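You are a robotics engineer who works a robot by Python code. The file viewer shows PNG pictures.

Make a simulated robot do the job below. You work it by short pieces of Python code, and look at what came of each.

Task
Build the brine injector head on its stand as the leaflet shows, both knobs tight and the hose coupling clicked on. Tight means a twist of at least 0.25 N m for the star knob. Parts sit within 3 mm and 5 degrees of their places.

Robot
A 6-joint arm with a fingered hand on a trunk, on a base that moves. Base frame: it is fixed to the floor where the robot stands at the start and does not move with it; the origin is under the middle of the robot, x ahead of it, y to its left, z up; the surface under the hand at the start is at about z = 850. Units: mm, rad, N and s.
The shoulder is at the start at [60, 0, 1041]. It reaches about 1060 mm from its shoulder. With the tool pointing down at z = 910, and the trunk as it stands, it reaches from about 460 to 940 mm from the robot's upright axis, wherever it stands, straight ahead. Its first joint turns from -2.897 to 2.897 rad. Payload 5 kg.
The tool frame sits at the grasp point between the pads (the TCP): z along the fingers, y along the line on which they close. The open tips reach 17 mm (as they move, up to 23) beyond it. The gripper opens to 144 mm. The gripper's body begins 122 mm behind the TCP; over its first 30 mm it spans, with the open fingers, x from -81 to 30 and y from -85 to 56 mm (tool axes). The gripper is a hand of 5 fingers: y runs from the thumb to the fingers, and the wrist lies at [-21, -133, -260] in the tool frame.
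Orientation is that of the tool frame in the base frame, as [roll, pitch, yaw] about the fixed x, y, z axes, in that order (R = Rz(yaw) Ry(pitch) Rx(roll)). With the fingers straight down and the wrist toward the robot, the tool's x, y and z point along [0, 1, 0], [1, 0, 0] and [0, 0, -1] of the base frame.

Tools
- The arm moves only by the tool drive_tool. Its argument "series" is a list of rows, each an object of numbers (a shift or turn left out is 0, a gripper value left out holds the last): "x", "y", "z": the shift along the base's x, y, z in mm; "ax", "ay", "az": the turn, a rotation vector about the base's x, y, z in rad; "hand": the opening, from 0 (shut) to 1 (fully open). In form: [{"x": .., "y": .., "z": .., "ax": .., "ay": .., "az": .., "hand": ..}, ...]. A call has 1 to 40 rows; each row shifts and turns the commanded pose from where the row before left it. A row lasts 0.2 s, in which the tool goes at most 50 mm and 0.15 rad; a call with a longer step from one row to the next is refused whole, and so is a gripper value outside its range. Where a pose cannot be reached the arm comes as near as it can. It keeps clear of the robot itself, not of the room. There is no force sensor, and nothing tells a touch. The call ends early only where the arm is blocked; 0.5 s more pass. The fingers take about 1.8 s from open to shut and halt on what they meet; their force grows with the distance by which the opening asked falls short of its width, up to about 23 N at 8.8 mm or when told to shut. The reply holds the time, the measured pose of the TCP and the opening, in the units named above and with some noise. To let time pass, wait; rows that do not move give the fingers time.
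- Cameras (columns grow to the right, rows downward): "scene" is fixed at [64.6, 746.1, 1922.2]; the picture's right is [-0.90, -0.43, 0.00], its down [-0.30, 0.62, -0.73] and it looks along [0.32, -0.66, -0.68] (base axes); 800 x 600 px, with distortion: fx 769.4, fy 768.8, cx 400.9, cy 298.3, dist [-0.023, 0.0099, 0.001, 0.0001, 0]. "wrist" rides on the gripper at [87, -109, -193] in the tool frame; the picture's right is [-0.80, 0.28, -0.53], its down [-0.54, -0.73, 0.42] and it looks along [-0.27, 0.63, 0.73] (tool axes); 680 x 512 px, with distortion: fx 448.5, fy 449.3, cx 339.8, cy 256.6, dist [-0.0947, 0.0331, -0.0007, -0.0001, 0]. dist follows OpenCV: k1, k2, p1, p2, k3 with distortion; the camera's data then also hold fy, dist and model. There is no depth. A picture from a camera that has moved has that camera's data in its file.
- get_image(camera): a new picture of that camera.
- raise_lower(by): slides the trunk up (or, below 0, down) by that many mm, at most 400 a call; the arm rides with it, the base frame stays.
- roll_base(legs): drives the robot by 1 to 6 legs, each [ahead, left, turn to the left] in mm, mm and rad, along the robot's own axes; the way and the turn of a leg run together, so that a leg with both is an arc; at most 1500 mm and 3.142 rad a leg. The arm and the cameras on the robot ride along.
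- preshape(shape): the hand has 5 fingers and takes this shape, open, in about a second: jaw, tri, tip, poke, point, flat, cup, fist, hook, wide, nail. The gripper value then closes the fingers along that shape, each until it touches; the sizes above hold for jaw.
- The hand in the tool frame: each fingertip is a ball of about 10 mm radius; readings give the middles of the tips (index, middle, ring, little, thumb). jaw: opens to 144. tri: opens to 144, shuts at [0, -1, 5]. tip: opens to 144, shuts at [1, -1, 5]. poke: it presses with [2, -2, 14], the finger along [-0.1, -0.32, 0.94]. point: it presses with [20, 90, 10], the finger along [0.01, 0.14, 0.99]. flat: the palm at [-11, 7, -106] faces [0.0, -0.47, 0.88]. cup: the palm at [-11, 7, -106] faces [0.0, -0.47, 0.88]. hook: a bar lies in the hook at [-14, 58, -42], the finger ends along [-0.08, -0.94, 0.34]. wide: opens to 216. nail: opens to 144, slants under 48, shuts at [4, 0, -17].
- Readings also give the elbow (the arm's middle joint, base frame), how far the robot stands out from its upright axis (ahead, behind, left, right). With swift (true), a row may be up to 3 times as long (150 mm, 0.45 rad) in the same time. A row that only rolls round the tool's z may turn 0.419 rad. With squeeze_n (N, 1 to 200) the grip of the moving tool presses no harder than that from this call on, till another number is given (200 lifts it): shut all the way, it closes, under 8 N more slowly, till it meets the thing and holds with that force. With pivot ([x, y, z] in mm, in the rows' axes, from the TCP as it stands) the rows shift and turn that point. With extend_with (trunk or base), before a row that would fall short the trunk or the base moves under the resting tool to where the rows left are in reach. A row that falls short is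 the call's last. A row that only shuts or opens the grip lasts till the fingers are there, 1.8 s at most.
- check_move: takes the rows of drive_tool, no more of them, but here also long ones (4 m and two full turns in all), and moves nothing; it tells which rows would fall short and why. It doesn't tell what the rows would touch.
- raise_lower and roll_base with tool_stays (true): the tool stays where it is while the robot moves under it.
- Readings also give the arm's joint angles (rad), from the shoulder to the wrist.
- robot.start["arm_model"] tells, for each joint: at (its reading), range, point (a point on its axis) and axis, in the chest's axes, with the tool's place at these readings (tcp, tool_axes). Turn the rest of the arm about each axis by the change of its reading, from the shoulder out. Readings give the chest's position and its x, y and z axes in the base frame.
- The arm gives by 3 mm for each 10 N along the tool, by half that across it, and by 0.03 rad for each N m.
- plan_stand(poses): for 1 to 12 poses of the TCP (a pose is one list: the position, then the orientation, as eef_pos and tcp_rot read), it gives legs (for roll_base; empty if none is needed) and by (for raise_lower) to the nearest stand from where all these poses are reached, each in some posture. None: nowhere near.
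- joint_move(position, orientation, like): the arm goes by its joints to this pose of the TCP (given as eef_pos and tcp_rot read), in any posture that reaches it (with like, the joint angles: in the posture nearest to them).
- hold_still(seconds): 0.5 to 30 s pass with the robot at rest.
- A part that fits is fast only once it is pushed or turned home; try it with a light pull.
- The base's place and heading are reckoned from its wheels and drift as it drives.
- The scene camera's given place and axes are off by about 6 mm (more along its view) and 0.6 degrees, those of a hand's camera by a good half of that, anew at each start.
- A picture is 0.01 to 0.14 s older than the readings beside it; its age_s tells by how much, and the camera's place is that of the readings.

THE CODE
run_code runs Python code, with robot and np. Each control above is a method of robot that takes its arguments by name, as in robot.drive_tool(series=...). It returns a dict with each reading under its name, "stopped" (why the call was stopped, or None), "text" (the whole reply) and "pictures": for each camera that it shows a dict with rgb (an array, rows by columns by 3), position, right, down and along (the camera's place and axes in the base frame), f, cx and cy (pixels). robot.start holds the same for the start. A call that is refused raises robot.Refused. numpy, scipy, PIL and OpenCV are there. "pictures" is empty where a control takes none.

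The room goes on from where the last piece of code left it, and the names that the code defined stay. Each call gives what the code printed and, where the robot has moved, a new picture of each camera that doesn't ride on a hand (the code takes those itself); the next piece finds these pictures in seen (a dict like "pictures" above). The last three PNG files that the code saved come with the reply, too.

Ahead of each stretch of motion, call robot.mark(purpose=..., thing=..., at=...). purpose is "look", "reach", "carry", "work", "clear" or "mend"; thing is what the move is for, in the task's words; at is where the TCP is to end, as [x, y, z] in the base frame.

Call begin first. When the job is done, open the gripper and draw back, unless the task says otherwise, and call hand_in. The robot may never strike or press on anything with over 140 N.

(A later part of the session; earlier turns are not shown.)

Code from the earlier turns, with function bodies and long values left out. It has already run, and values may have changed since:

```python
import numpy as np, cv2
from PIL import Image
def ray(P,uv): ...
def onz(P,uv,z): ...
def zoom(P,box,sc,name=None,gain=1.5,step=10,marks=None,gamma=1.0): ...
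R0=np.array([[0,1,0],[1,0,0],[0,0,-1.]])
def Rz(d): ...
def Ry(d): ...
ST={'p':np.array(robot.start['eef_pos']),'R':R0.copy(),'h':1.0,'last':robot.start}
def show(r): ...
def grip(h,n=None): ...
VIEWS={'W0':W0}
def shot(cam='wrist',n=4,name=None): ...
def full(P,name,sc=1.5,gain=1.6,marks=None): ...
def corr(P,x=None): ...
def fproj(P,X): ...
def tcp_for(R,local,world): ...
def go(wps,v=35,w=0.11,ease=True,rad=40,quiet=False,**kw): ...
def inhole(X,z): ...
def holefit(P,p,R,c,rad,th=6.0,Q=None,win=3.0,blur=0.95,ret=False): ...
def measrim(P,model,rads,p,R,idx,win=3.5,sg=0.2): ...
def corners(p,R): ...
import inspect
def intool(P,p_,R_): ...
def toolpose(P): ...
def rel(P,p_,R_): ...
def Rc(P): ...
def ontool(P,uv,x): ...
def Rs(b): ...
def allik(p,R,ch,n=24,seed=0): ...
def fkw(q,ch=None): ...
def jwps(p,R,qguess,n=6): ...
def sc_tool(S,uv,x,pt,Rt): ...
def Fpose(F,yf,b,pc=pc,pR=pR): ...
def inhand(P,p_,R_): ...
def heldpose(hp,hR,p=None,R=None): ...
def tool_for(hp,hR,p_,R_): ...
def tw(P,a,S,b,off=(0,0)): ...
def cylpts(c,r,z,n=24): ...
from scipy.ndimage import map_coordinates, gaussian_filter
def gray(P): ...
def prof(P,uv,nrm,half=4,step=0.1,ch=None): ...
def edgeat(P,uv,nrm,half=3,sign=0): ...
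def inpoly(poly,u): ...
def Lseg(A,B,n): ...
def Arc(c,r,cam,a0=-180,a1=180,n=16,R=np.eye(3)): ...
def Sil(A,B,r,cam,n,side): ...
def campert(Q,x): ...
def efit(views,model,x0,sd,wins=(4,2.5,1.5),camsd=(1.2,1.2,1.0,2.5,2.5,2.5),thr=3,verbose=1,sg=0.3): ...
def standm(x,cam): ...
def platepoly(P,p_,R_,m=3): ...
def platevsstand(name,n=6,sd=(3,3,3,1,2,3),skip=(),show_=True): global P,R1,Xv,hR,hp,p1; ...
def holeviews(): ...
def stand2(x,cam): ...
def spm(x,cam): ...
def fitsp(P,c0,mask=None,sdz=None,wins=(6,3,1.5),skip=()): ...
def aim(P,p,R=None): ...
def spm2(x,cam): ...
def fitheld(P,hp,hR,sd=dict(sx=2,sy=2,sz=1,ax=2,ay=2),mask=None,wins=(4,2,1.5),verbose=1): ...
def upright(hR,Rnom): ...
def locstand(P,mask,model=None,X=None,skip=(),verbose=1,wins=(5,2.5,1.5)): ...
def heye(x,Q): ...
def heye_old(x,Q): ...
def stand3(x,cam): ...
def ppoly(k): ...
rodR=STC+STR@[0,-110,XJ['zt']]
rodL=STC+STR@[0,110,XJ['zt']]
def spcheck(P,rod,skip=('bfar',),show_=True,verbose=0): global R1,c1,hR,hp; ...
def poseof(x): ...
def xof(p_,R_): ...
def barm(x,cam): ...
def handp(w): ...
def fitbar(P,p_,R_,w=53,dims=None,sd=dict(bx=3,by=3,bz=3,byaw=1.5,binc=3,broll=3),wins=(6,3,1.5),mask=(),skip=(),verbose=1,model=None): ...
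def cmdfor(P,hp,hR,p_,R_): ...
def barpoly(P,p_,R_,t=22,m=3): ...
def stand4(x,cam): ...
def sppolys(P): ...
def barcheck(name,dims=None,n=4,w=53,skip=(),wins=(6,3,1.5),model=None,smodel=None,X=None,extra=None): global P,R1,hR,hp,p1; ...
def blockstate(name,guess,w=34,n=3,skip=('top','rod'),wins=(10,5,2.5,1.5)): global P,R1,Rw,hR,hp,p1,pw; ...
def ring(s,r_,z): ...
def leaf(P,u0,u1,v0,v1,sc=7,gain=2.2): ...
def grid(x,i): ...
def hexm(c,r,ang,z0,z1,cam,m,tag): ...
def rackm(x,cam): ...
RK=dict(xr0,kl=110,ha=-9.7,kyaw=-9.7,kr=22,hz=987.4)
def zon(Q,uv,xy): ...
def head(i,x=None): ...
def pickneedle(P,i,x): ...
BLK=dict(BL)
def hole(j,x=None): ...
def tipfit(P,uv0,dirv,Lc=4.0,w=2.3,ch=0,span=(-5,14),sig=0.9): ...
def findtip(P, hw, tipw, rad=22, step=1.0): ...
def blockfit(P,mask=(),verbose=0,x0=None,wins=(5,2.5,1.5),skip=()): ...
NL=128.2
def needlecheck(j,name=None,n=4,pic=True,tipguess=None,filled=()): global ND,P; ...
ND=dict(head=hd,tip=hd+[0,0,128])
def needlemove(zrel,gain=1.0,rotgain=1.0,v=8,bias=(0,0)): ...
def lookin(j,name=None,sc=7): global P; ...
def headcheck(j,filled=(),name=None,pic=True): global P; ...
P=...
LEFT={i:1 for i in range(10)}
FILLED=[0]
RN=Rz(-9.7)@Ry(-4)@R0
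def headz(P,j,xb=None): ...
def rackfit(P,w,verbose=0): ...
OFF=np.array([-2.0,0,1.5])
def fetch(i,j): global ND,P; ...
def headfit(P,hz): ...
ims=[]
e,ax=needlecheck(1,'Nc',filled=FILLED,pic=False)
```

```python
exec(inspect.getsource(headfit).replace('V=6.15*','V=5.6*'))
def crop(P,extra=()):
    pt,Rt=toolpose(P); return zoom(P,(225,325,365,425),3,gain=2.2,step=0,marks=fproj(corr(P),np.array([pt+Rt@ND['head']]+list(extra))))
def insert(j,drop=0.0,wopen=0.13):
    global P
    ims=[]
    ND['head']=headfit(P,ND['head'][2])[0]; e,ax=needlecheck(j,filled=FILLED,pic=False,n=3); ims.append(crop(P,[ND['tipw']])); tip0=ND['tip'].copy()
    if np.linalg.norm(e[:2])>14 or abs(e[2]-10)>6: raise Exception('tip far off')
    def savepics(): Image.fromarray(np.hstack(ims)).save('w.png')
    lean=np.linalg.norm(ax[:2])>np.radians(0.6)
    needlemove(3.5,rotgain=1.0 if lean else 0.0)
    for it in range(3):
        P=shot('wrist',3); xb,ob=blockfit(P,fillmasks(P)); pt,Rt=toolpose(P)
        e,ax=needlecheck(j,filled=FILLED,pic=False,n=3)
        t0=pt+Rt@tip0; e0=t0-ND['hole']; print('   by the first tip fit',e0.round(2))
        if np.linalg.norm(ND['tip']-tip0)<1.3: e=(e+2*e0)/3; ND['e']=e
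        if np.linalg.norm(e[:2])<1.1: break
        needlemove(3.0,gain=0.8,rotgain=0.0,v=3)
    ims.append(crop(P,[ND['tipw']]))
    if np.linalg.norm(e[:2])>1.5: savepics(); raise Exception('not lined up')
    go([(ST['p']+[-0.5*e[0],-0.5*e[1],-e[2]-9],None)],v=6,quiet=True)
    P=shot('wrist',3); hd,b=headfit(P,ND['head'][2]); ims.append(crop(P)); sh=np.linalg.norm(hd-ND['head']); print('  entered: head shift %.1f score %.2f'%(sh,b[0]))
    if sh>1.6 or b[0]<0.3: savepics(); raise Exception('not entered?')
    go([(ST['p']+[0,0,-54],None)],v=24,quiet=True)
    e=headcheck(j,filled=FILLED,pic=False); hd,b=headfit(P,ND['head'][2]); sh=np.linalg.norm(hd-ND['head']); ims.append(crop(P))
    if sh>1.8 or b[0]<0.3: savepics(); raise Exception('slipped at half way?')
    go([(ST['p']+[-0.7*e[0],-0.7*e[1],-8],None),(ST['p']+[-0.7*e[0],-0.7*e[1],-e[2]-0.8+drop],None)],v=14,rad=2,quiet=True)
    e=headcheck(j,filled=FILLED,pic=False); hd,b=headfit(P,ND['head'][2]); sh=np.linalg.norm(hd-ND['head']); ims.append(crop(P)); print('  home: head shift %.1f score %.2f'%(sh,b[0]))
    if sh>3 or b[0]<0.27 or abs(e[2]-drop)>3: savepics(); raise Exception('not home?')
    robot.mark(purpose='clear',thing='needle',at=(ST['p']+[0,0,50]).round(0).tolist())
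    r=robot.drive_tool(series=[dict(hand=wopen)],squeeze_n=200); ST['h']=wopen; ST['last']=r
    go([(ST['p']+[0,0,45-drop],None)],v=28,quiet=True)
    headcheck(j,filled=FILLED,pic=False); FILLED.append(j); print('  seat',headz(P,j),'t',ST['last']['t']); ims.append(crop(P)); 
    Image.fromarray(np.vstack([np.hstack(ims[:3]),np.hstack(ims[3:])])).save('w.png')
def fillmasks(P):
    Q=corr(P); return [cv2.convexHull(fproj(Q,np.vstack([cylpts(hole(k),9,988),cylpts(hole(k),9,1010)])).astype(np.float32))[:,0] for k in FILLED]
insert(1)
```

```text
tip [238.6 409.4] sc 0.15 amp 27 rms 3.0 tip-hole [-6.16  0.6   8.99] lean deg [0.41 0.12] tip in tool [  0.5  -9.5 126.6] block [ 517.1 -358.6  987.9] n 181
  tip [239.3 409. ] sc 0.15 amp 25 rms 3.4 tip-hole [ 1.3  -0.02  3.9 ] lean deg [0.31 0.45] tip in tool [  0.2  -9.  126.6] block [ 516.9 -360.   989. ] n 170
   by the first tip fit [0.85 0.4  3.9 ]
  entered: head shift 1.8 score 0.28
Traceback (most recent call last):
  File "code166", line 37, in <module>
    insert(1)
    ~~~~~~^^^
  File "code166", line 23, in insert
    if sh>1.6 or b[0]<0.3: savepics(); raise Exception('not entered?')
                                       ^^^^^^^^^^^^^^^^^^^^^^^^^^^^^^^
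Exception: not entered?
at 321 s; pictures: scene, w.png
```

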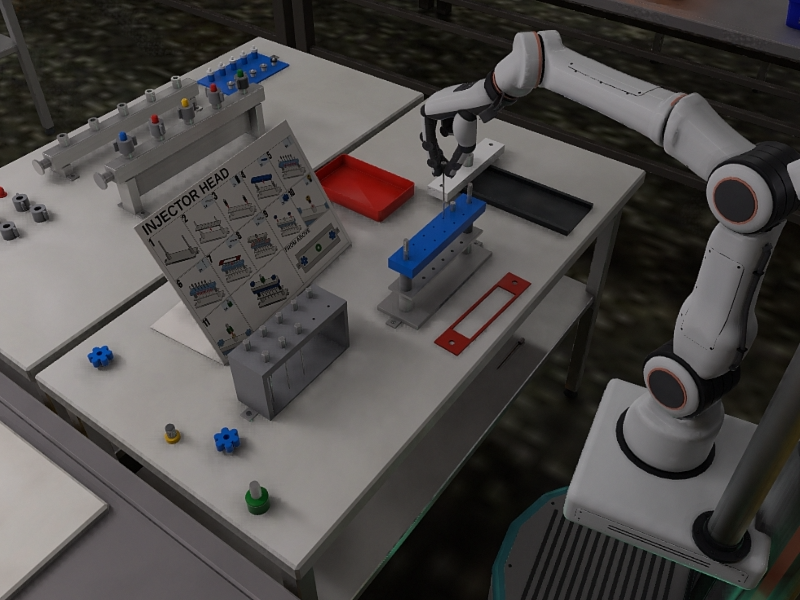

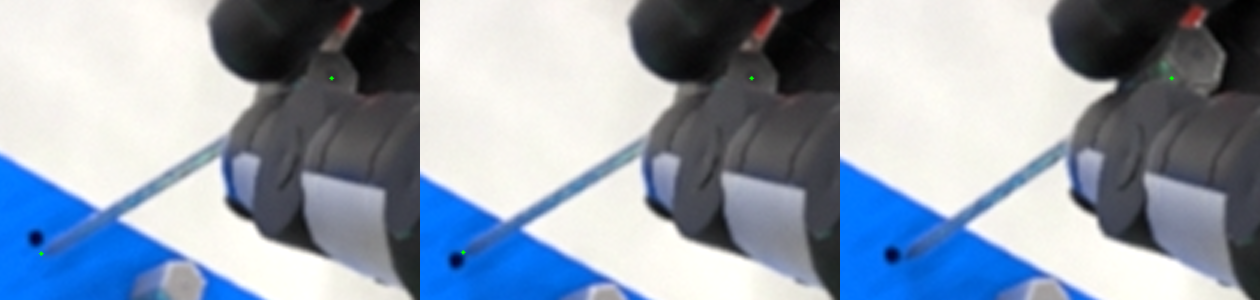

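```python
P=shot('wrist',6,'Nm'); Q=corr(P); pt,Rt=toolpose(P); show(ST['last'])
xb,ob=blockfit(P,fillmasks(P)); h=hole(1,xb)
u0,d,sc=findtip(P,pt+Rt@[0.8,0,-10],h+[0,-3,0],rad=8); u,amp,rms=tipfit(P,u0,d); tip=onz(Q,u,h[2])[0]; print(u,sc,tip-h)
print('tip in tool',((tip-pt)@Rt).round(1),'tcp-hole',(pt-h).round(1))
hz=((tip-pt)@Rt)[2]-127.8; hd,b=headfit(P,hz); print(hd,b[0],'lean',np.degrees((pt+Rt@hd-tip)[:2]/NL))
zoom(P,(225,320,365,425),7,'w.png',gain=2.2,step=20,marks=np.vstack([u,b[3],b[4]]));
```

```text
t 321.4 pos [ 527.9 -395.9 1109.3] err [1.94 0.26 1.12] rot err mrad [-3.2 -4.7  6.6] w 0.0 stop None
  tips [[12.4, 6.0, 5.6], [-13.8, 7.3, 4.8], [-35.4, -6.8, -91.2], [-52.3, -8.2, -97.6], [-0.3, -12.9, 3.9]] q [0.487, -0.098, 0.0, 1.724, 0.014, 0.979, -0.684]
[246.38 409.69] 0.15287738 [ 1.17 -3.13  0.  ]
tip in tool [ -3.3  -8.8 120.9] tcp-hole [  1.8   0.  121.3]
[ 1.6   5.75 -6.86] 0.3647167302590246 lean [2.72 1.72]
at 321 s; pictures: w.png
```

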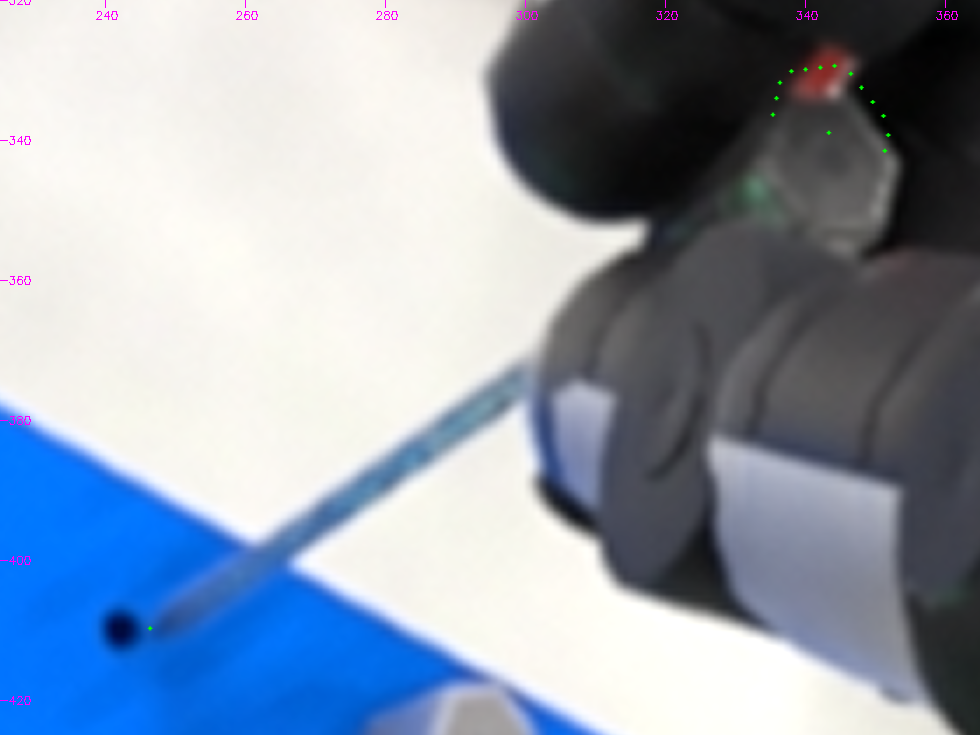

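```python
def shaftline(P,u,d):
    # centre of the shaft over the bright background, robustly
    n=np.r_[-d[1],d[0]]; g=P['fl'][...,0]; ts=np.arange(-8,8.01,.25); A=[];B=[]
    for a in np.arange(14,66,2.):
        q=u+a*d+ts[:,None]*n
        if q[:,0].max()>299: break
        v=map_coordinates(g,[q[:,1],q[:,0]],order=1); l,r_=v[:6].mean(),v[-6:].mean()
        if abs(l-r_)>12: continue
        w=np.abs(v-np.interp(ts,[-7.4,7.4],[l,r_])); 
        if w.max()<12: continue
        k=np.where(w>0.5*w.max())[0]; wd=ts[k[-1]]-ts[k[0]]
        if 2<wd<7.5: A.append(a);B.append((ts[k[0]]+ts[k[-1]])/2)
    A,B=np.array(A),np.array(B)
    if len(A)<4: return None
    s=np.median((B/A)[A>=np.median(A)]); return (d+s*n)/np.hypot(1,s)
def headfromline(P,u,d,hz,x=0.8):
    Q=corr(P); pt,Rt=toolpose(P); n=np.r_[-d[1],d[0]]; f=[(fproj(Q,pt+Rt@[x,y,hz])[0]-u)@n for y in(0,1)]; return np.array([x,-f[0]/(f[1]-f[0]),hz])
for k,hz,uu in(('Wn2',-1,(242.1,406)),('Nc',-1.2,(238.6,409.5)),('Nm',-7,(246.4,409.7))):
    Pk=VIEWS[k]; uu=np.array(uu); d=np.array([337,348])-uu; d/=np.linalg.norm(d); d=shaftline(Pk,uu,d); d=shaftline(Pk,uu,d); hd=headfromline(Pk,uu,d,hz); pt,Rt=toolpose(Pk); print(k,hd.round(1),fproj(corr(Pk),pt+Rt@hd).round(1))
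def ncheck(j,name=None,n=4,keep=False,tag=''):
    global P
    P=shot('wrist',n,name); pt,Rt=toolpose(P); Q=corr(P)
    u0,d,sc=findtip(P,pt+Rt@ND['head'],pt+Rt@ND['tip'],rad=ND.get('rad',22)); d1=shaftline(P,u0,d); d=d if d1 is None else d1
    u,amp,rms=tipfit(P,u0,d); d1=shaftline(P,u,d); d=d if d1 is None else d1
    if d1 is not None and not keep: ND['head']=headfromline(P,u,d,ND['head'][2])
    hw=pt+Rt@ND['head']; dv=ray(Q,u)[0]; o=Q['position']-hw; bq=o@dv; tip=Q['position']+dv*(-bq+np.sqrt(bq*bq-o@o+NL**2)); ti=(tip-pt)@Rt; dt=ti-ND['tip']
    N=np.r_[-d[1],d[0]]; npoly=np.array([u-2.5*d+4*N,u-2.5*d-4*N,u+90*d-6*N,u+90*d+6*N])
    masks=[npoly]+fillmasks(P)+[cv2.convexHull(fproj(Q,np.vstack([cylpts(c,8,988),cylpts(c,8,1036)])).astype(np.float32))[:,0] for c in(rodL,rodR)]
    xb,ob=blockfit(P,masks); h=hole(j,xb); near=np.linalg.norm(fproj(Q,h)[0]-u)<4.5
    if keep and near and np.linalg.norm(dt)<1.5: tip=pt+Rt@ND['tip']   # the hole's shade spoils the fit of the tip
    else: ND['tip']=ti
    ND['rad']=8; e=tip-h; ax=(hw-tip)/NL
    print('  %s tip-hole'%tag,e.round(2),'lean',np.degrees(ax[:2]).round(1),'tip change',dt[:2].round(1),'sc %.2f'%sc,'head',ND['head'].round(1),'n',ob['ok'].sum())
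    ND.update(e=e,ax=ax,tipw=tip,hole=h,xb=xb,hw=hw,sc=sc); return e,ax
robot.mark(purpose='mend',thing='needle',at=(hole(1)+[0,0,18]).round(0).tolist())
ND.update(head=np.array([0.8,1.5,-7.0]),tip=np.array([-3.3,-8.8,120.9]),rad=12)
go([(ST['p']+[0,0,10],None)],v=6,quiet=True)
e,ax=ncheck(1,'Nc')
Image.fromarray(crop(P,[ND['tipw']])).save('w.png')
```

```text
Wn2 [ 0.8  1.7 -1. ] [[336.3 349.4]]
Nc [ 0.8 -0.  -1.2] [[335.6 352.1]]
Nm [ 0.8  1.7 -7. ] [[342.5 346.2]]
   tip-hole [ 0.28 -3.62  7.48] lean [1.4 1.5] tip change [ 0.5 -0.8] sc 0.17 head [ 0.8  1.9 -7. ] n 172
at 322 s; pictures: scene, w.png
```

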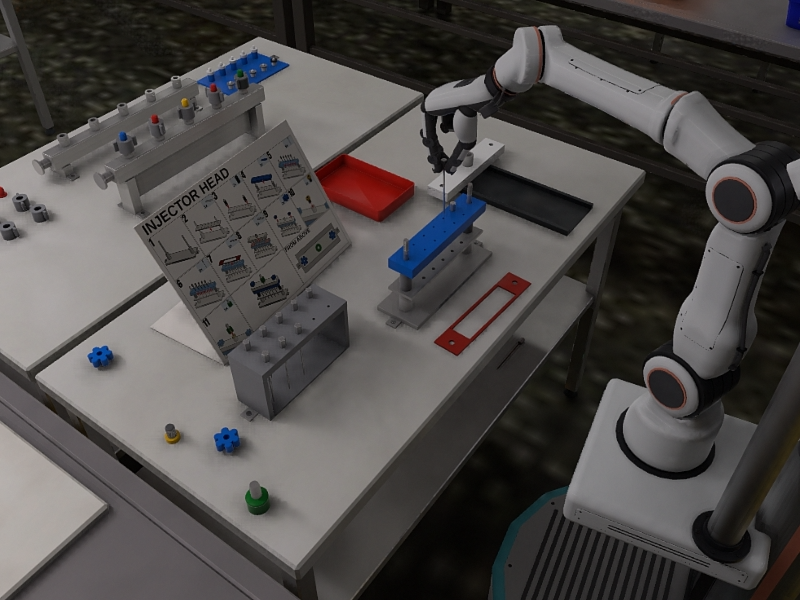

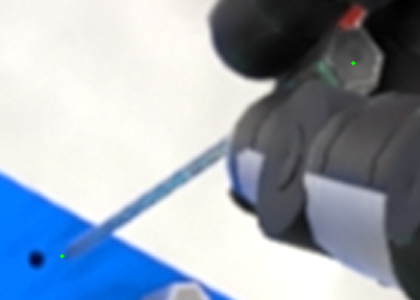

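```python
exec(inspect.getsource(headfromline).replace("-f[0]/(f[1]-f[0]),hz","-f[0]/(f[1]-f[0])+0.7,hz"))
def servo(j,tol=0.65):
    e,ax=ND['e'],ND['ax']
    for it in range(6):
        if np.linalg.norm(e[:2])<tol+0.06*it and e[2]<4.2 and it>0: return True
        lean=np.linalg.norm(ax[:2])>np.radians(0.7)
        needlemove(4.5 if it==0 else min(e[2],max(2.0,e[2]-2.0)),gain=1.0 if it==0 else 0.75,rotgain=1.0 if (lean and it<2) else 0.0,v=8 if it==0 else 3)
        e,ax=ncheck(j,keep=True,n=3)
    return np.linalg.norm(e[:2])<1.0
def headroi(P): 
    g=cv2.GaussianBlur(np.log(P['fl'].mean(2)+10).astype(np.float32),(0,0),0.8); pt,Rt=toolpose(P); return g
def headshift(Pa,Pb):
    pt,Rt=toolpose(Pa); c=fproj(corr(Pa),pt+Rt@ND['head'])[0].round().astype(int); A,B=headroi(Pa),headroi(Pb)
    A=np.minimum(A,np.log(75)); B=np.minimum(B,np.log(75))
    t=A[c[1]-11:c[1]+3,c[0]-8:c[0]+13]; m=cv2.matchTemplate(B[c[1]-11-14:c[1]+3+6,c[0]-8-6:c[0]+13+16],t,cv2.TM_CCOEFF_NORMED); k=np.unravel_index(m.argmax(),m.shape)
    return np.hypot(k[0]-14,k[1]-6),float(m[14,6]),float(m.max())
def finish(j,ims,drop=0.0,wopen=0.13):
    global P
    def savepics(): Image.fromarray(np.hstack(ims)).save('w.png')
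    e=ND['e']; Pa=P; ims.append(crop(P,[ND['tipw']]))
    go([(ST['p']+[0,0,-e[2]-7],None)],v=5,quiet=True)
    e=headcheck(j,filled=FILLED,pic=False); s=headshift(Pa,P); ims.append(crop(P)); print('  entered?',np.round(s,2),'depth',round(110-e[2],1))
    if s[0]>2.3 or s[1]<0.6 or 110-e[2]<4.5: savepics(); raise Exception('not entered?')
    go([(ST['p']+[0,0,46-e[2]],None)],v=24,quiet=True)
    e=headcheck(j,filled=FILLED,pic=False); s=headshift(Pa,P); ims.append(crop(P))
    if s[0]>2.3 or s[1]<0.6: print(s); savepics(); raise Exception('slipped at half way?')
    drop=max(drop,-ND['head'][2]-2.0+0.0)
    go([(ST['p']+[-0.7*e[0],-0.7*e[1],-8],None),(ST['p']+[-0.7*e[0],-0.7*e[1],-e[2]-0.5+drop],None)],v=14,rad=2,quiet=True)
    e=headcheck(j,filled=FILLED,pic=False); s=headshift(Pa,P); ims.append(crop(P)); print('  home?',np.round(s,2))
    if s[0]>3.3 or s[1]<0.5 or abs(e[2]-drop)>3: savepics(); raise Exception('not home?')
    robot.mark(purpose='clear',thing='needle',at=(ST['p']+[0,0,50]).round(0).tolist())
    r=robot.drive_tool(series=[dict(hand=wopen)],squeeze_n=200); ST['h']=wopen; ST['last']=r
    go([([ST['p'][0],ST['p'][1],1053],None)],v=28,quiet=True)
    headcheck(j,filled=FILLED,pic=False); FILLED.append(j); print('  seat',headz(P,j),'t',ST['last']['t']); ims.append(crop(P))
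    Image.fromarray(np.hstack(ims[-5:])[:,:]).resize((1400,200)).save('w.png')
if servo(1): finish(1,[])
else: Image.fromarray(crop(P,[ND['tipw']])).save('w.png')
```

```text
tip-hole [ 0.38 -0.25  4.51] lean [-0.3  0.2] tip change [-0.2  0.3] sc 0.16 head [ 0.8  1.9 -7. ] n 171
   tip-hole [0.62 0.95 1.72] lean [-0.2  0.1] tip change [-0.2  0.3] sc 0.18 head [ 0.8  1.9 -7. ] n 168
   tip-hole [ 0.02 -0.2   1.9 ] lean [-0.1  0.1] tip change [-0.2  0.1] sc 0.19 head [ 0.8  1.9 -7. ] n 168
  head-hole [ -0.97  -0.35 102.73] n 166
Traceback (most recent call last):
  File "code169", line 36, in <module>
    if servo(1): finish(1,[])
                 ~~~~~~^^^^^^
  File "code169", line 22, in finish
    e=headcheck(j,filled=FILLED,pic=False); s=headshift(Pa,P); ims.append(crop(P)); print('  entered?',np.round(s,2),'depth',round(110-e[2],1))
                                              ~~~~~~~~~^^^^^^
  File "code169", line 15, in headshift
    t=A[c[1]-11:c[1]+3,c[0]-8:c[0]+13]; m=cv2.matchTemplate(B[c[1]-11-14:c[1]+3+6,c[0]-8-6:c[0]+13+16],t,cv2.TM_CCOEFF_NORMED); k=np.unravel_index(m.argmax(),m.shape)
                                          ~~~~~~~~~~~~~~~~~^^^^^^^^^^^^^^^^^^^^^^^^^^^^^^^^^^^^^^^^^^^^^^^^^^^^^^^^^^^^^^^^^^^
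cv2.error: OpenCV(4.12.0) /io/opencv/modules/imgproc/src/templmatch.cpp:1168: error: (-215:Assertion failed) (depth == CV_8U || depth == CV_32F) && type == _templ.type() && _img.dims() <= 2 in function 'matchTemplate'
at 325 s; pictures: scene
```

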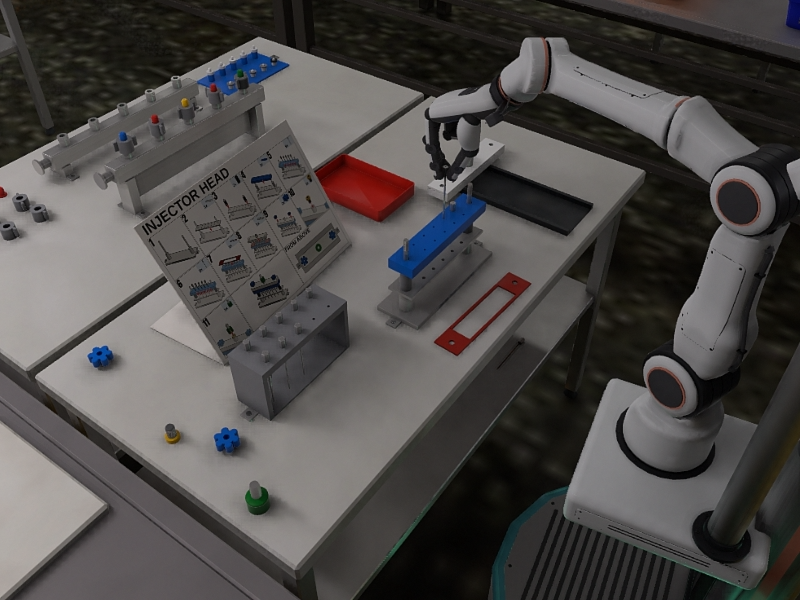

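```python
exec(inspect.getsource(headshift).replace("A=np.minimum(A,np.log(75)); B=np.minimum(B,np.log(75))","A=np.minimum(A,np.log(75)).astype(np.float32); B=np.minimum(B,np.log(75)).astype(np.float32)"))
def home(j,Pa,e,ims,drop=0.0,wopen=0.13):
    global P
    def savepics(): Image.fromarray(np.hstack(ims)).save('w.png')
    go([(ST['p']+[0,0,-8],None),(ST['p']+[0,0,46-e[2]],None)],v=24,quiet=True)
    e=headcheck(j,filled=FILLED,pic=False); s=headshift(Pa,P); ims.append(crop(P))
    if s[0]>2.3 or s[1]<0.55: print(s); savepics(); raise Exception('slipped at half way?')
    drop=max(drop,-ND['head'][2]-2.0+0.0)
    go([(ST['p']+[-0.7*e[0],-0.7*e[1],-8],None),(ST['p']+[-0.7*e[0],-0.7*e[1],-e[2]-0.5+drop],None)],v=14,rad=2,quiet=True)
    e=headcheck(j,filled=FILLED,pic=False); s=headshift(Pa,P); ims.append(crop(P)); print('  home?',np.round(s,2))
    if s[0]>3.3 or s[2]<0.5 or abs(e[2]-drop)>3: savepics(); raise Exception('not home?')
    robot.mark(purpose='clear',thing='needle',at=(ST['p']+[0,0,50]).round(0).tolist())
    r=robot.drive_tool(series=[dict(hand=wopen)],squeeze_n=200); ST['h']=wopen; ST['last']=r
    go([([ST['p'][0],ST['p'][1],1053],None)],v=28,quiet=True)
    headcheck(j,filled=FILLED,pic=False); FILLED.append(j); print('  seat',headz(P,j),'t',ST['last']['t']); ims.append(crop(P))
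    im=Image.fromarray(np.hstack(ims[-5:])); im.resize((im.width*2//3,im.height*2//3)).save('w.png')
e=headcheck(1,filled=FILLED,pic=False); s=headshift(VIEWS['Nc'],P); print(s)
ims=[crop(VIEWS['Nc']),crop(P)]
if s[0]<2.3 and s[1]>0.6: home(1,VIEWS['Nc'],e,ims)
else: Image.fromarray(np.hstack(ims)).save('w.png')
```

```text
head-hole [ -0.97  -0.36 102.74] n 166
(np.float64(0.0), 0.996935248374939, 0.996935248374939)
  head-hole [-0.77 -0.08 45.7 ] n 163
  head-hole [-1.44 -0.53  7.24] n 152
  home? [0.   0.99 0.99]
  head-hole [-0.1   0.38 51.63] n 162
  seat (-0.0, 13) t 330.6
at 331 s; pictures: scene, w.png
```

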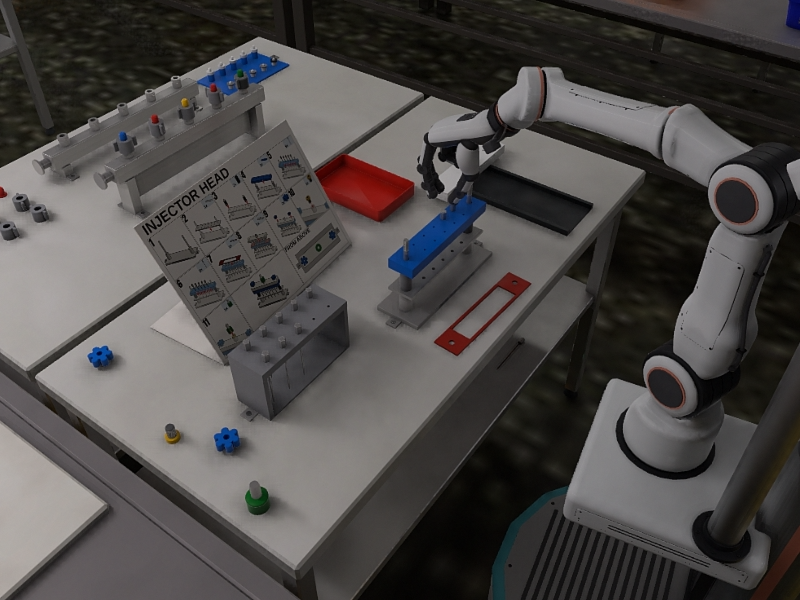

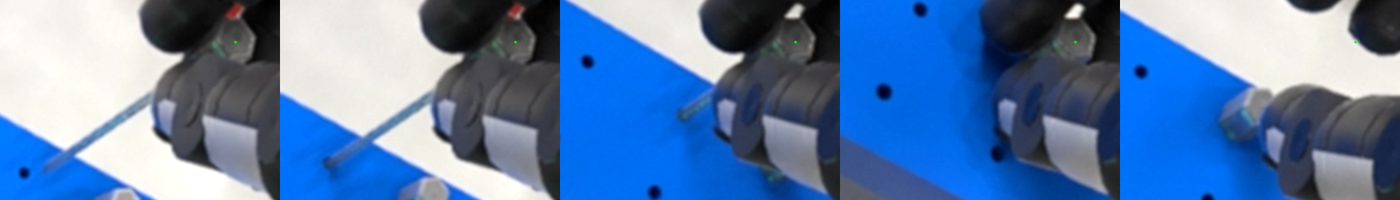

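```python
src=inspect.getsource(fetch).replace("hd=np.array([0.6,3.0,hin[2]]); ND=dict(head=hd,tip=hd+RN.T@[0,0,-NL],rad=22)","hd=np.array([0.8,1.0,hin[2]]); ND=dict(head=hd,tip=hd+[-0.3,-10,127.8],rad=20)").replace("-RN@ND['tip']+OFF","-RN@ND['tip']+OFF2").replace("return needlecheck(j,'Nc',filled=FILLED)","return ncheck(j,'Nc')")
exec(src); FETCH_SRC=src
OFF2=np.array([0.3,-0.3,2.0])
def servo(j,tol=0.7):
    e,ax=ND['e'],ND['ax']
    for it in range(6):
        if np.linalg.norm(e[:2])<tol+0.05*it and e[2]<4.0: return True
        lean=np.linalg.norm(ax[:2])>np.radians(0.8)
        needlemove(2.8 if e[2]>5 else max(1.8,min(e[2],e[2]-1.0)),gain=1.0 if np.linalg.norm(e[:2])>2.5 else 0.7,rotgain=1.0 if (lean and it<2) else 0.0,v=8 if it==0 else 3)
        e,ax=ncheck(j,keep=True,n=3)
    return np.linalg.norm(e[:2])<1.0
def place(j,drop=0.0,wopen=0.13):
    global P
    ims=[]
    if np.linalg.norm(ND['e'][:2])>14 or abs(ND['e'][2]-10)>7 or ND['sc']<0.08: Image.fromarray(crop(P,[ND['tipw']])).save('w.png'); raise Exception('tip far off')
    for k in range(3):
        if not servo(j): Image.fromarray(crop(P,[ND['tipw']])).save('w.png'); raise Exception('not lined up')
        Pa=P; ims=[crop(P,[ND['tipw']])]; z0=ST['p'][2]
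        go([(ST['p']+[0,0,-ND['e'][2]-4.0],None)],v=4,quiet=True)
        e=headcheck(j,filled=FILLED,pic=False); s=headshift(Pa,P); ims.append(crop(P)); pt,Rt=toolpose(P); et=pt+Rt@ND['tip']-hole(j,ND['xb']); print('  entered?',np.round(s,2),'tip',et.round(1))
        if s[0]<1.1 and s[1]>0.8 and et[2]<-2.4: break
        Image.fromarray(np.hstack(ims)).save('w.png'); raise Exception('not entered?')
    home(j,Pa,e,ims,drop,wopen)
fetch(7,2); place(2)
```

```text
rack [650.1 -17.6  -9.8 970.6 988.9] n 132
  rack [649.3 -15.8  -9.9 969.2 987.2] n 106
  width 0.1 head in tool [0.9 1.5 0.4] [[13.4, 6.6, 5.6], [-12.9, 9.9, 6.0]] [0.0, -15.3, 4.1]
   tip-hole [-108.71  -15.99   77.19] lean [50.   7.8] tip change [ -36.5 -101.1] sc 0.15 head [0.8 1.  0.4] n 164
Traceback (most recent call last):
  File "code171", line 24, in <module>
    fetch(7,2); place(2)
                ~~~~~^^^
  File "code171", line 15, in place
    if np.linalg.norm(ND['e'][:2])>14 or abs(ND['e'][2]-10)>7 or ND['sc']<0.08: Image.fromarray(crop(P,[ND['tipw']])).save('w.png'); raise Exception('tip far off')
                                                                                                                                     ^^^^^^^^^^^^^^^^^^^^^^^^^^^^^^
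Exception: tip far off
at 341 s; pictures: scene, w.png
```

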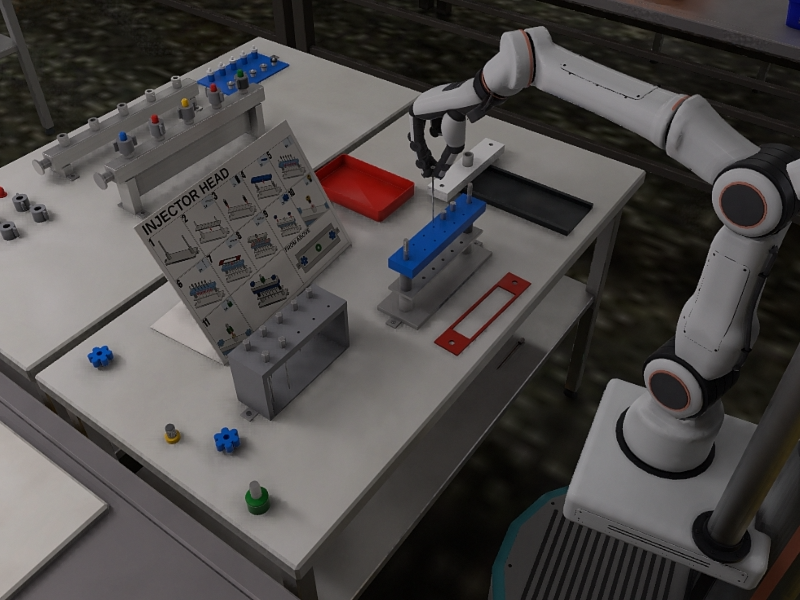

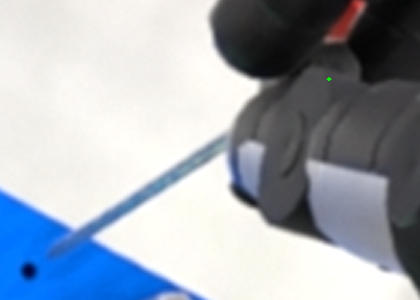

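```python
src=inspect.getsource(tipfit).replace("X,Y=X[m],Y[m];","m&=cv2.dilate((g>75).astype(np.uint8),np.ones((5,5),np.uint8))[Y,X]==0; X,Y=X[m],Y[m];").replace("[uv0[0],uv0[1],v.max()-np.median(v),np.median(v)],loss","[uv0[0],uv0[1],np.clip(v.max()-np.median(v),12,70),np.median(v)],bounds=([uv0[0]-3,uv0[1]-3,10,-20],[uv0[0]+3,uv0[1]+3,90,120]),loss")
exec(src); TIPFIT_SRC=src
ND.update(tip=ND['head']+[-0.3,-10,127.8],rad=20)
e,ax=ncheck(2,'Nc')
c=fproj(corr(P),ND['tipw'])[0].round().astype(int); zoom(P,(c[0]-25,c[1]-25,c[0]+35,c[1]+15),8,'w2.png',gain=2,step=0,marks=fproj(corr(P),np.array([ND['tipw'],ND['hole']])))
place(2)
```

```text
tip-hole [ 2.15 -0.38  9.02] lean [0.8 0.8] tip change [-1.7  0.2] sc 0.15 head [0.8 1.8 0.4] n 163
   tip-hole [0.06 0.25 3.38] lean [-0.1 -0.2] tip change [-0.1  0.3] sc 0.19 head [0.8 1.8 0.4] n 161
  head-hole [ -0.08  -0.81 105.67] n 154
  entered? [0.   0.99 0.99] tip [-0.3 -0.5 -4.3]
  head-hole [-1.44 -1.61 47.24] n 146
  head-hole [-0.87  0.08  0.29] n 134
  home? [0.   0.95 0.95]
  head-hole [ 0.71 -0.39 45.28] n 145
  seat (0.3, 14) t 348.4
at 348 s; pictures: scene, w2.png, w.png
```

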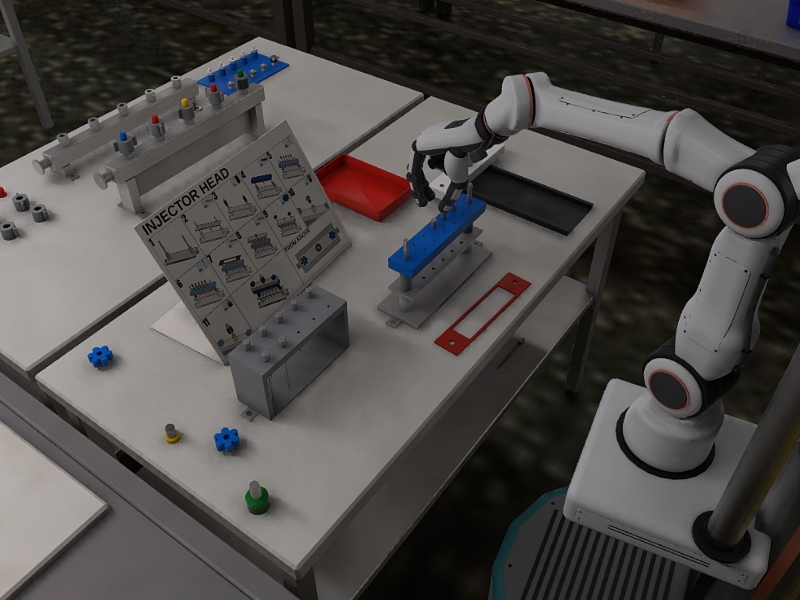

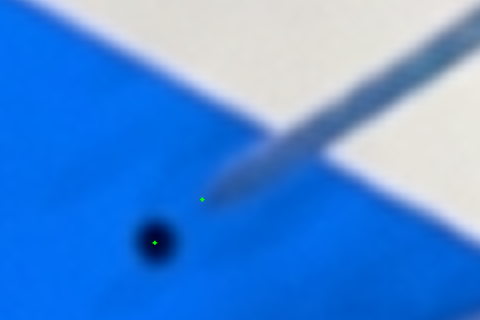

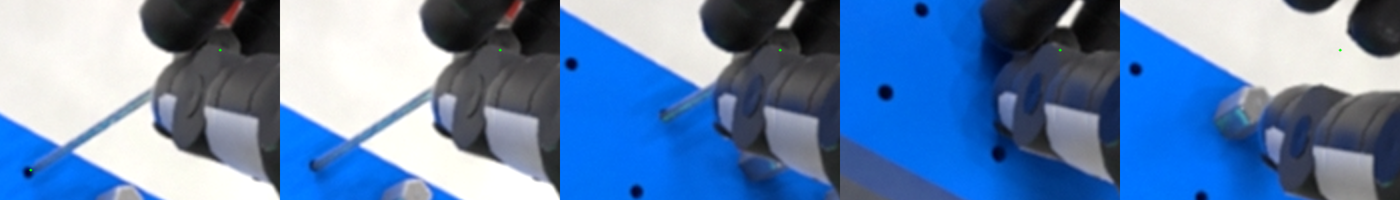

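```python
FETCH_SRC=FETCH_SRC.replace("h-[0,0,5.8]","h-[0,0,6.4]"); exec(FETCH_SRC); OFF2=np.array([-0.7,-0.2,2.0])
fetch(6,3); place(3)
```

```text
rack [649.9 -17.4  -9.9 970.4 988.7] n 89
  rack [650.1 -17.   -9.8 970.9 988.9] n 74
  width 4.0 head in tool [ 1.  -0.7 -0.8] [[12.4, 6.2, 4.9], [-12.8, 9.5, 5.3]] [0.4, -16.0, 3.6]
   tip-hole [-0.57  3.55 10.73] lean [ 0.7 -1.6] tip change [ 3.4 -3.1] sc 0.19 head [ 0.8 -0.4 -0.8] n 136
   tip-hole [-0.9   1.26  2.93] lean [ 0.1 -0.3] tip change [-0.3  0.5] sc 0.21 head [ 0.8 -0.4 -0.8] n 137
   tip-hole [-0.74  0.13  2.08] lean [ 0.2 -0.2] tip change [-0.4  0.6] sc 0.21 head [ 0.8 -0.4 -0.8] n 135
  head-hole [ -1.16   0.22 105.46] n 129
  entered? [0.   0.99 0.99] tip [-1.5  0.8 -4.5]
  head-hole [-0.44  0.74 46.17] n 122
  head-hole [-0.47 -0.62  1.28] n 125
  home? [1.   0.97 0.98]
  head-hole [-0.93 -1.4  45.92] n 125
  seat (0.1, 17) t 365.9
at 366 s; pictures: scene, w.png
```

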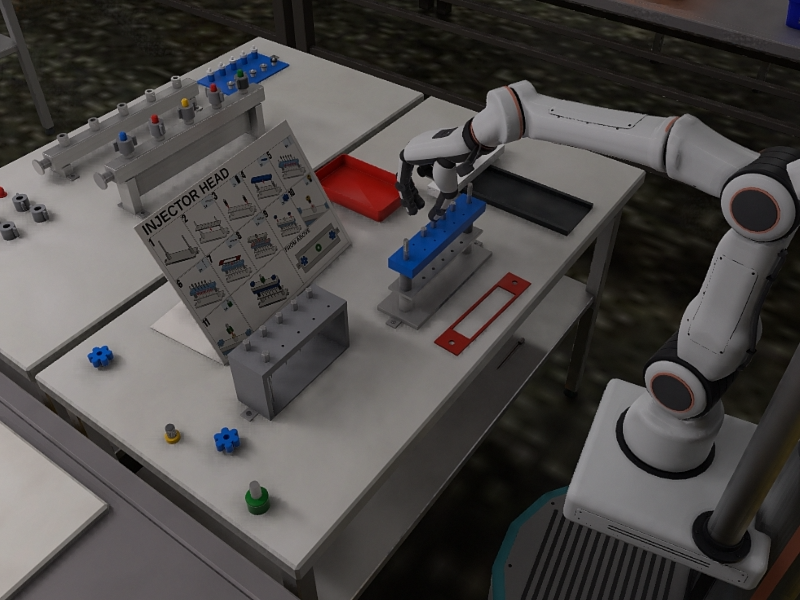

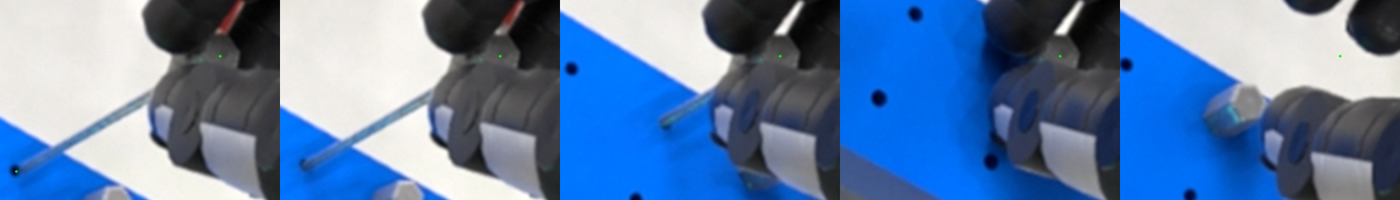

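```python
fetch(5,4); place(4)
```

```text
rack [650.  -16.6  -9.8 971.5 989.9] n 59
  rack [650.9 -16.3  -9.9 970.1 987.4] n 36
  width 0.5 head in tool [ 0.   1.3 -1.8] [[12.2, 7.6, 4.7], [-12.0, 8.4, 5.6]] [-0.1, -15.0, 5.2]
   tip-hole [-2.86  2.27 10.77] lean [ 1.7 -0.3] tip change [ 0.7 -2.2] sc 0.20 head [ 0.8  1.6 -1.8] n 108
   tip-hole [0.25 0.91 3.58] lean [ 0.  -0.2] tip change [-0.1  0.3] sc 0.19 head [ 0.8  1.6 -1.8] n 108
   tip-hole [ 0.49 -0.22  1.69] lean [ 0.  -0.2] tip change [-0.2  0.4] sc 0.18 head [ 0.8  1.6 -1.8] n 106
  head-hole [ -0.12  -1.36 105.62] n 106
  entered? [0. 1. 1.] tip [-0.5 -0.7 -4.4]
  head-hole [ 1.14 -1.67 45.71] n 94
  head-hole [-0.67  0.09  2.46] n 93
  home? [0.   0.99 0.99]
  head-hole [-0.37  0.59 46.03] n 100
  seat (-0.6, 14) t 383.4
at 383 s; pictures: scene, w.png
```

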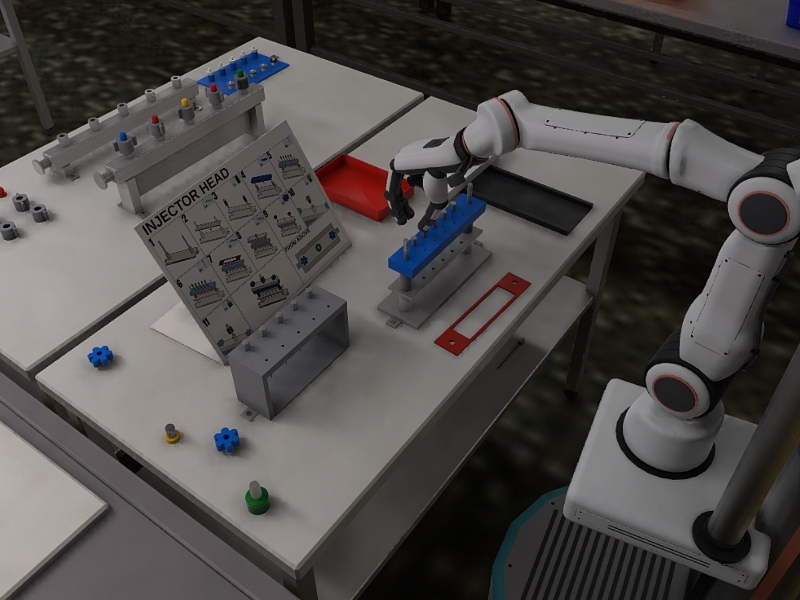

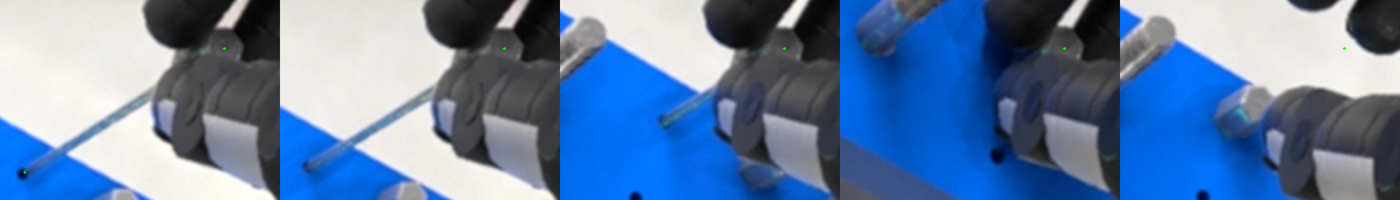

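```python
OFF2=np.array([0.3,-1.2,1.5])
fetch(4,5)
zoom(P,(215,330,365,440),5,'w2.png',gain=2,step=0,marks=fproj(corr(P),np.array([ND['tipw'],ND['hole'],ND['hw']])))
place(5,drop=12,wopen=0.1)
```

```text
rack [650.4 -16.4  -9.8 969.7 988.2] n 127
  rack [649.3 -16.8  -9.8 970.5 988.8] n 110
  width 0.2 head in tool [ 1.5  0.3 -0. ] [[12.2, 8.9, 5.6], [-13.0, 7.6, 5.0]] [-0.6, -12.0, 3.8]
   tip-hole [-3.17  2.07  9.63] lean [ 4.4 -1.1] tip change [ 1.1 -5.7] sc 0.27 head [ 0.8  4.3 -0. ] n 123
   tip-hole [-0.14 -0.74  3.05] lean [-0.2 -0. ] tip change [0.2 0.1] sc 0.17 head [ 0.8  4.3 -0. ] n 122
   tip-hole [-0.32  0.04  2.37] lean [-0.2  0.1] tip change [ 0.1 -0. ] sc 0.20 head [ 0.8  4.3 -0. ] n 120
  head-hole [ -0.31  -0.52 105.92] n 115
  entered? [0.   0.99 0.99] tip [-0.1 -0.4 -4.1]
  head-hole [-0.05  1.06 45.01] n 111
  head-hole [-0.89  0.73 11.79] n 99
  home? [0.   0.99 0.99]
  head-hole [-0.16  0.15 45.3 ] n 113
  seat (0.4, 14) t 400.1
at 400 s; pictures: scene, w2.png, w.png
```

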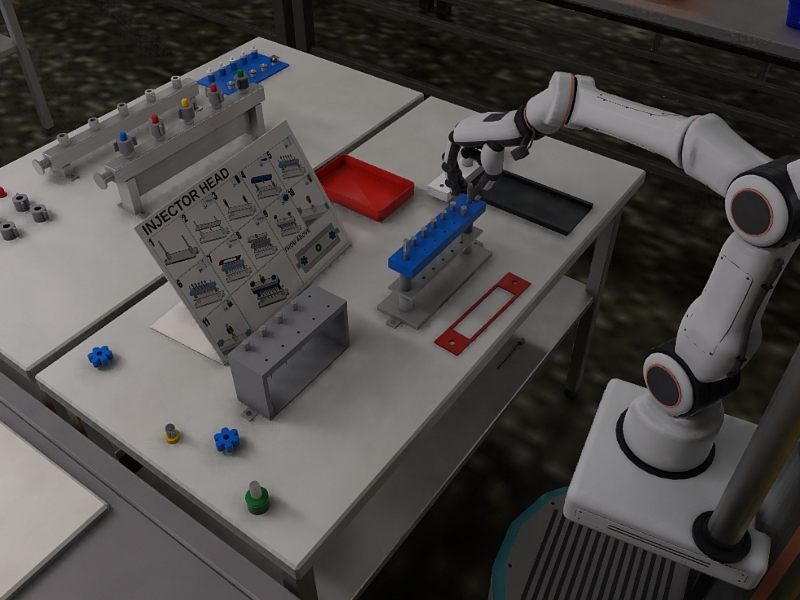

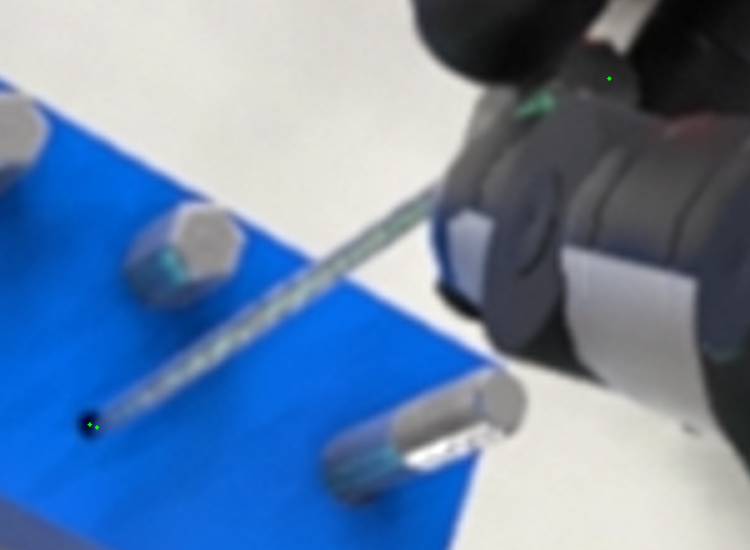

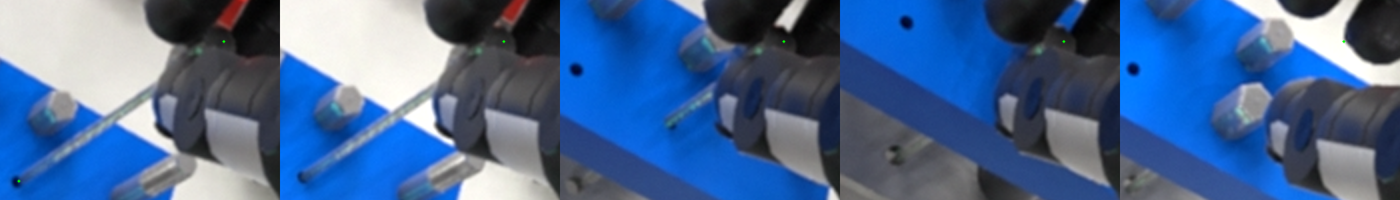

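```python
FETCH_SRC=FETCH_SRC.replace("h-[0,0,6.4]","h-[0,0,7.0]"); exec(FETCH_SRC); OFF2=np.array([1.3,-1.8,1.5])
fetch(3,6); place(6,drop=12,wopen=0.1)
```

```text
rack [650.3 -17.4  -9.9 970.2 988.8] n 119
  rack [649.4 -16.2  -9.9 971.1 989.2] n 95
  width 0.0 head in tool [0.  2.2 0.3] [[12.0, 6.9, 5.6], [-13.0, 9.7, 6.1]] [0.1, -13.8, 4.0]
   tip-hole [ 4.74  1.63 10.29] lean [-0.  -0.8] tip change [2.9 1.3] sc 0.21 head [0.8 1.5 0.3] n 128
   tip-hole [-0.07  0.2   1.87] lean [-0.3 -0.3] tip change [-0.3  0.4] sc 0.21 head [0.8 1.5 0.3] n 124
  head-hole [ -0.61  -0.25 105.66] n 120
  entered? [0. 1. 1.] tip [ 0.1  0.5 -4.3]
  head-hole [-0.14 -0.59 45.78] n 117
  head-hole [ 0.31 -0.18 11.04] n 100
  home? [1.41 0.93 0.96]
  head-hole [ 0.74  0.35 42.56] n 117
  seat (0.6, 13) t 416.5
at 417 s; pictures: scene, w.png
```

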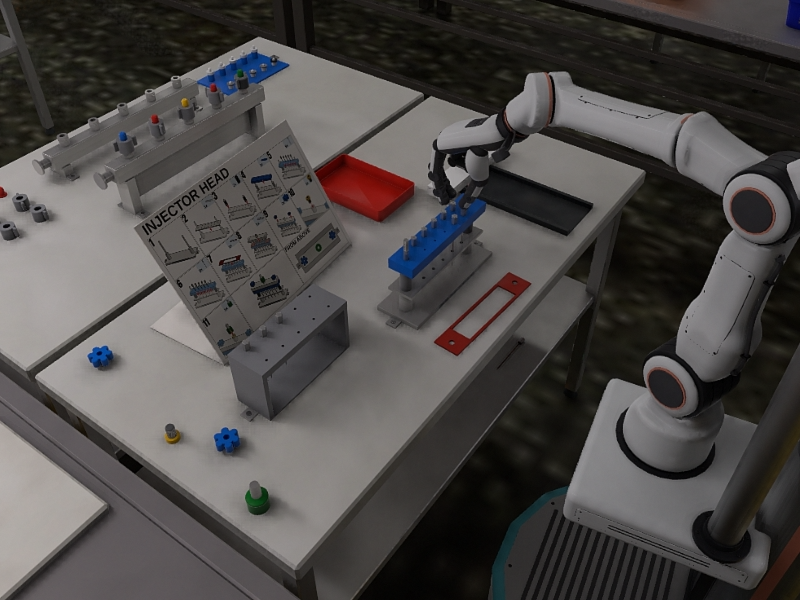

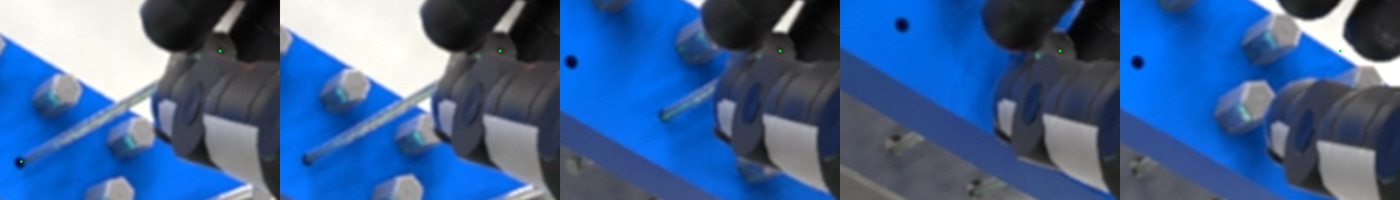

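```python
OFF2=np.array([0.0,-2.0,1.5])
fetch(2,7); place(7,drop=12,wopen=0.1)
```

```text
rack [649.7 -16.6  -9.9 970.4 990.3] n 92
  rack [650.6 -15.8 -10.  970.7 988.8] n 79
  width 1.6 head in tool [1.9 0.3 0.2] [[12.5, 8.6, 5.8], [-13.0, 8.8, 5.3]] [0.1, -13.4, 3.7]
   tip-hole [-2.25  2.71  9.76] lean [ 2.8 -1.5] tip change [ 2.7 -3.6] sc 0.21 head [0.8 3.  0.2] n 115
   tip-hole [ 0.53 -1.17  3.06] lean [0.  0.1] tip change [-0.  -0.4] sc 0.17 head [0.8 3.  0.2] n 117
   tip-hole [-0.32 -0.91  1.47] lean [0.1 0.3] tip change [-0.1 -0.5] sc 0.19 head [0.8 3.  0.2] n 116
   tip-hole [-0.36  0.13  2.06] lean [0.2 0.2] tip change [-0.  -0.4] sc 0.20 head [0.8 3.  0.2] n 115
  head-hole [ -0.39   0.63 105.67] n 112
  entered? [0.   0.99 0.99] tip [-0.7  0.3 -4.3]
  head-hole [ 0.04  1.08 46.08] n 111
  head-hole [ 0.02 -0.75 12.62] n 96
  home? [0.   0.99 0.99]
  head-hole [ 0.43 -0.55 44.94] n 111
  seat (0.1, 16) t 433.7
at 434 s; pictures: scene, w.png
```

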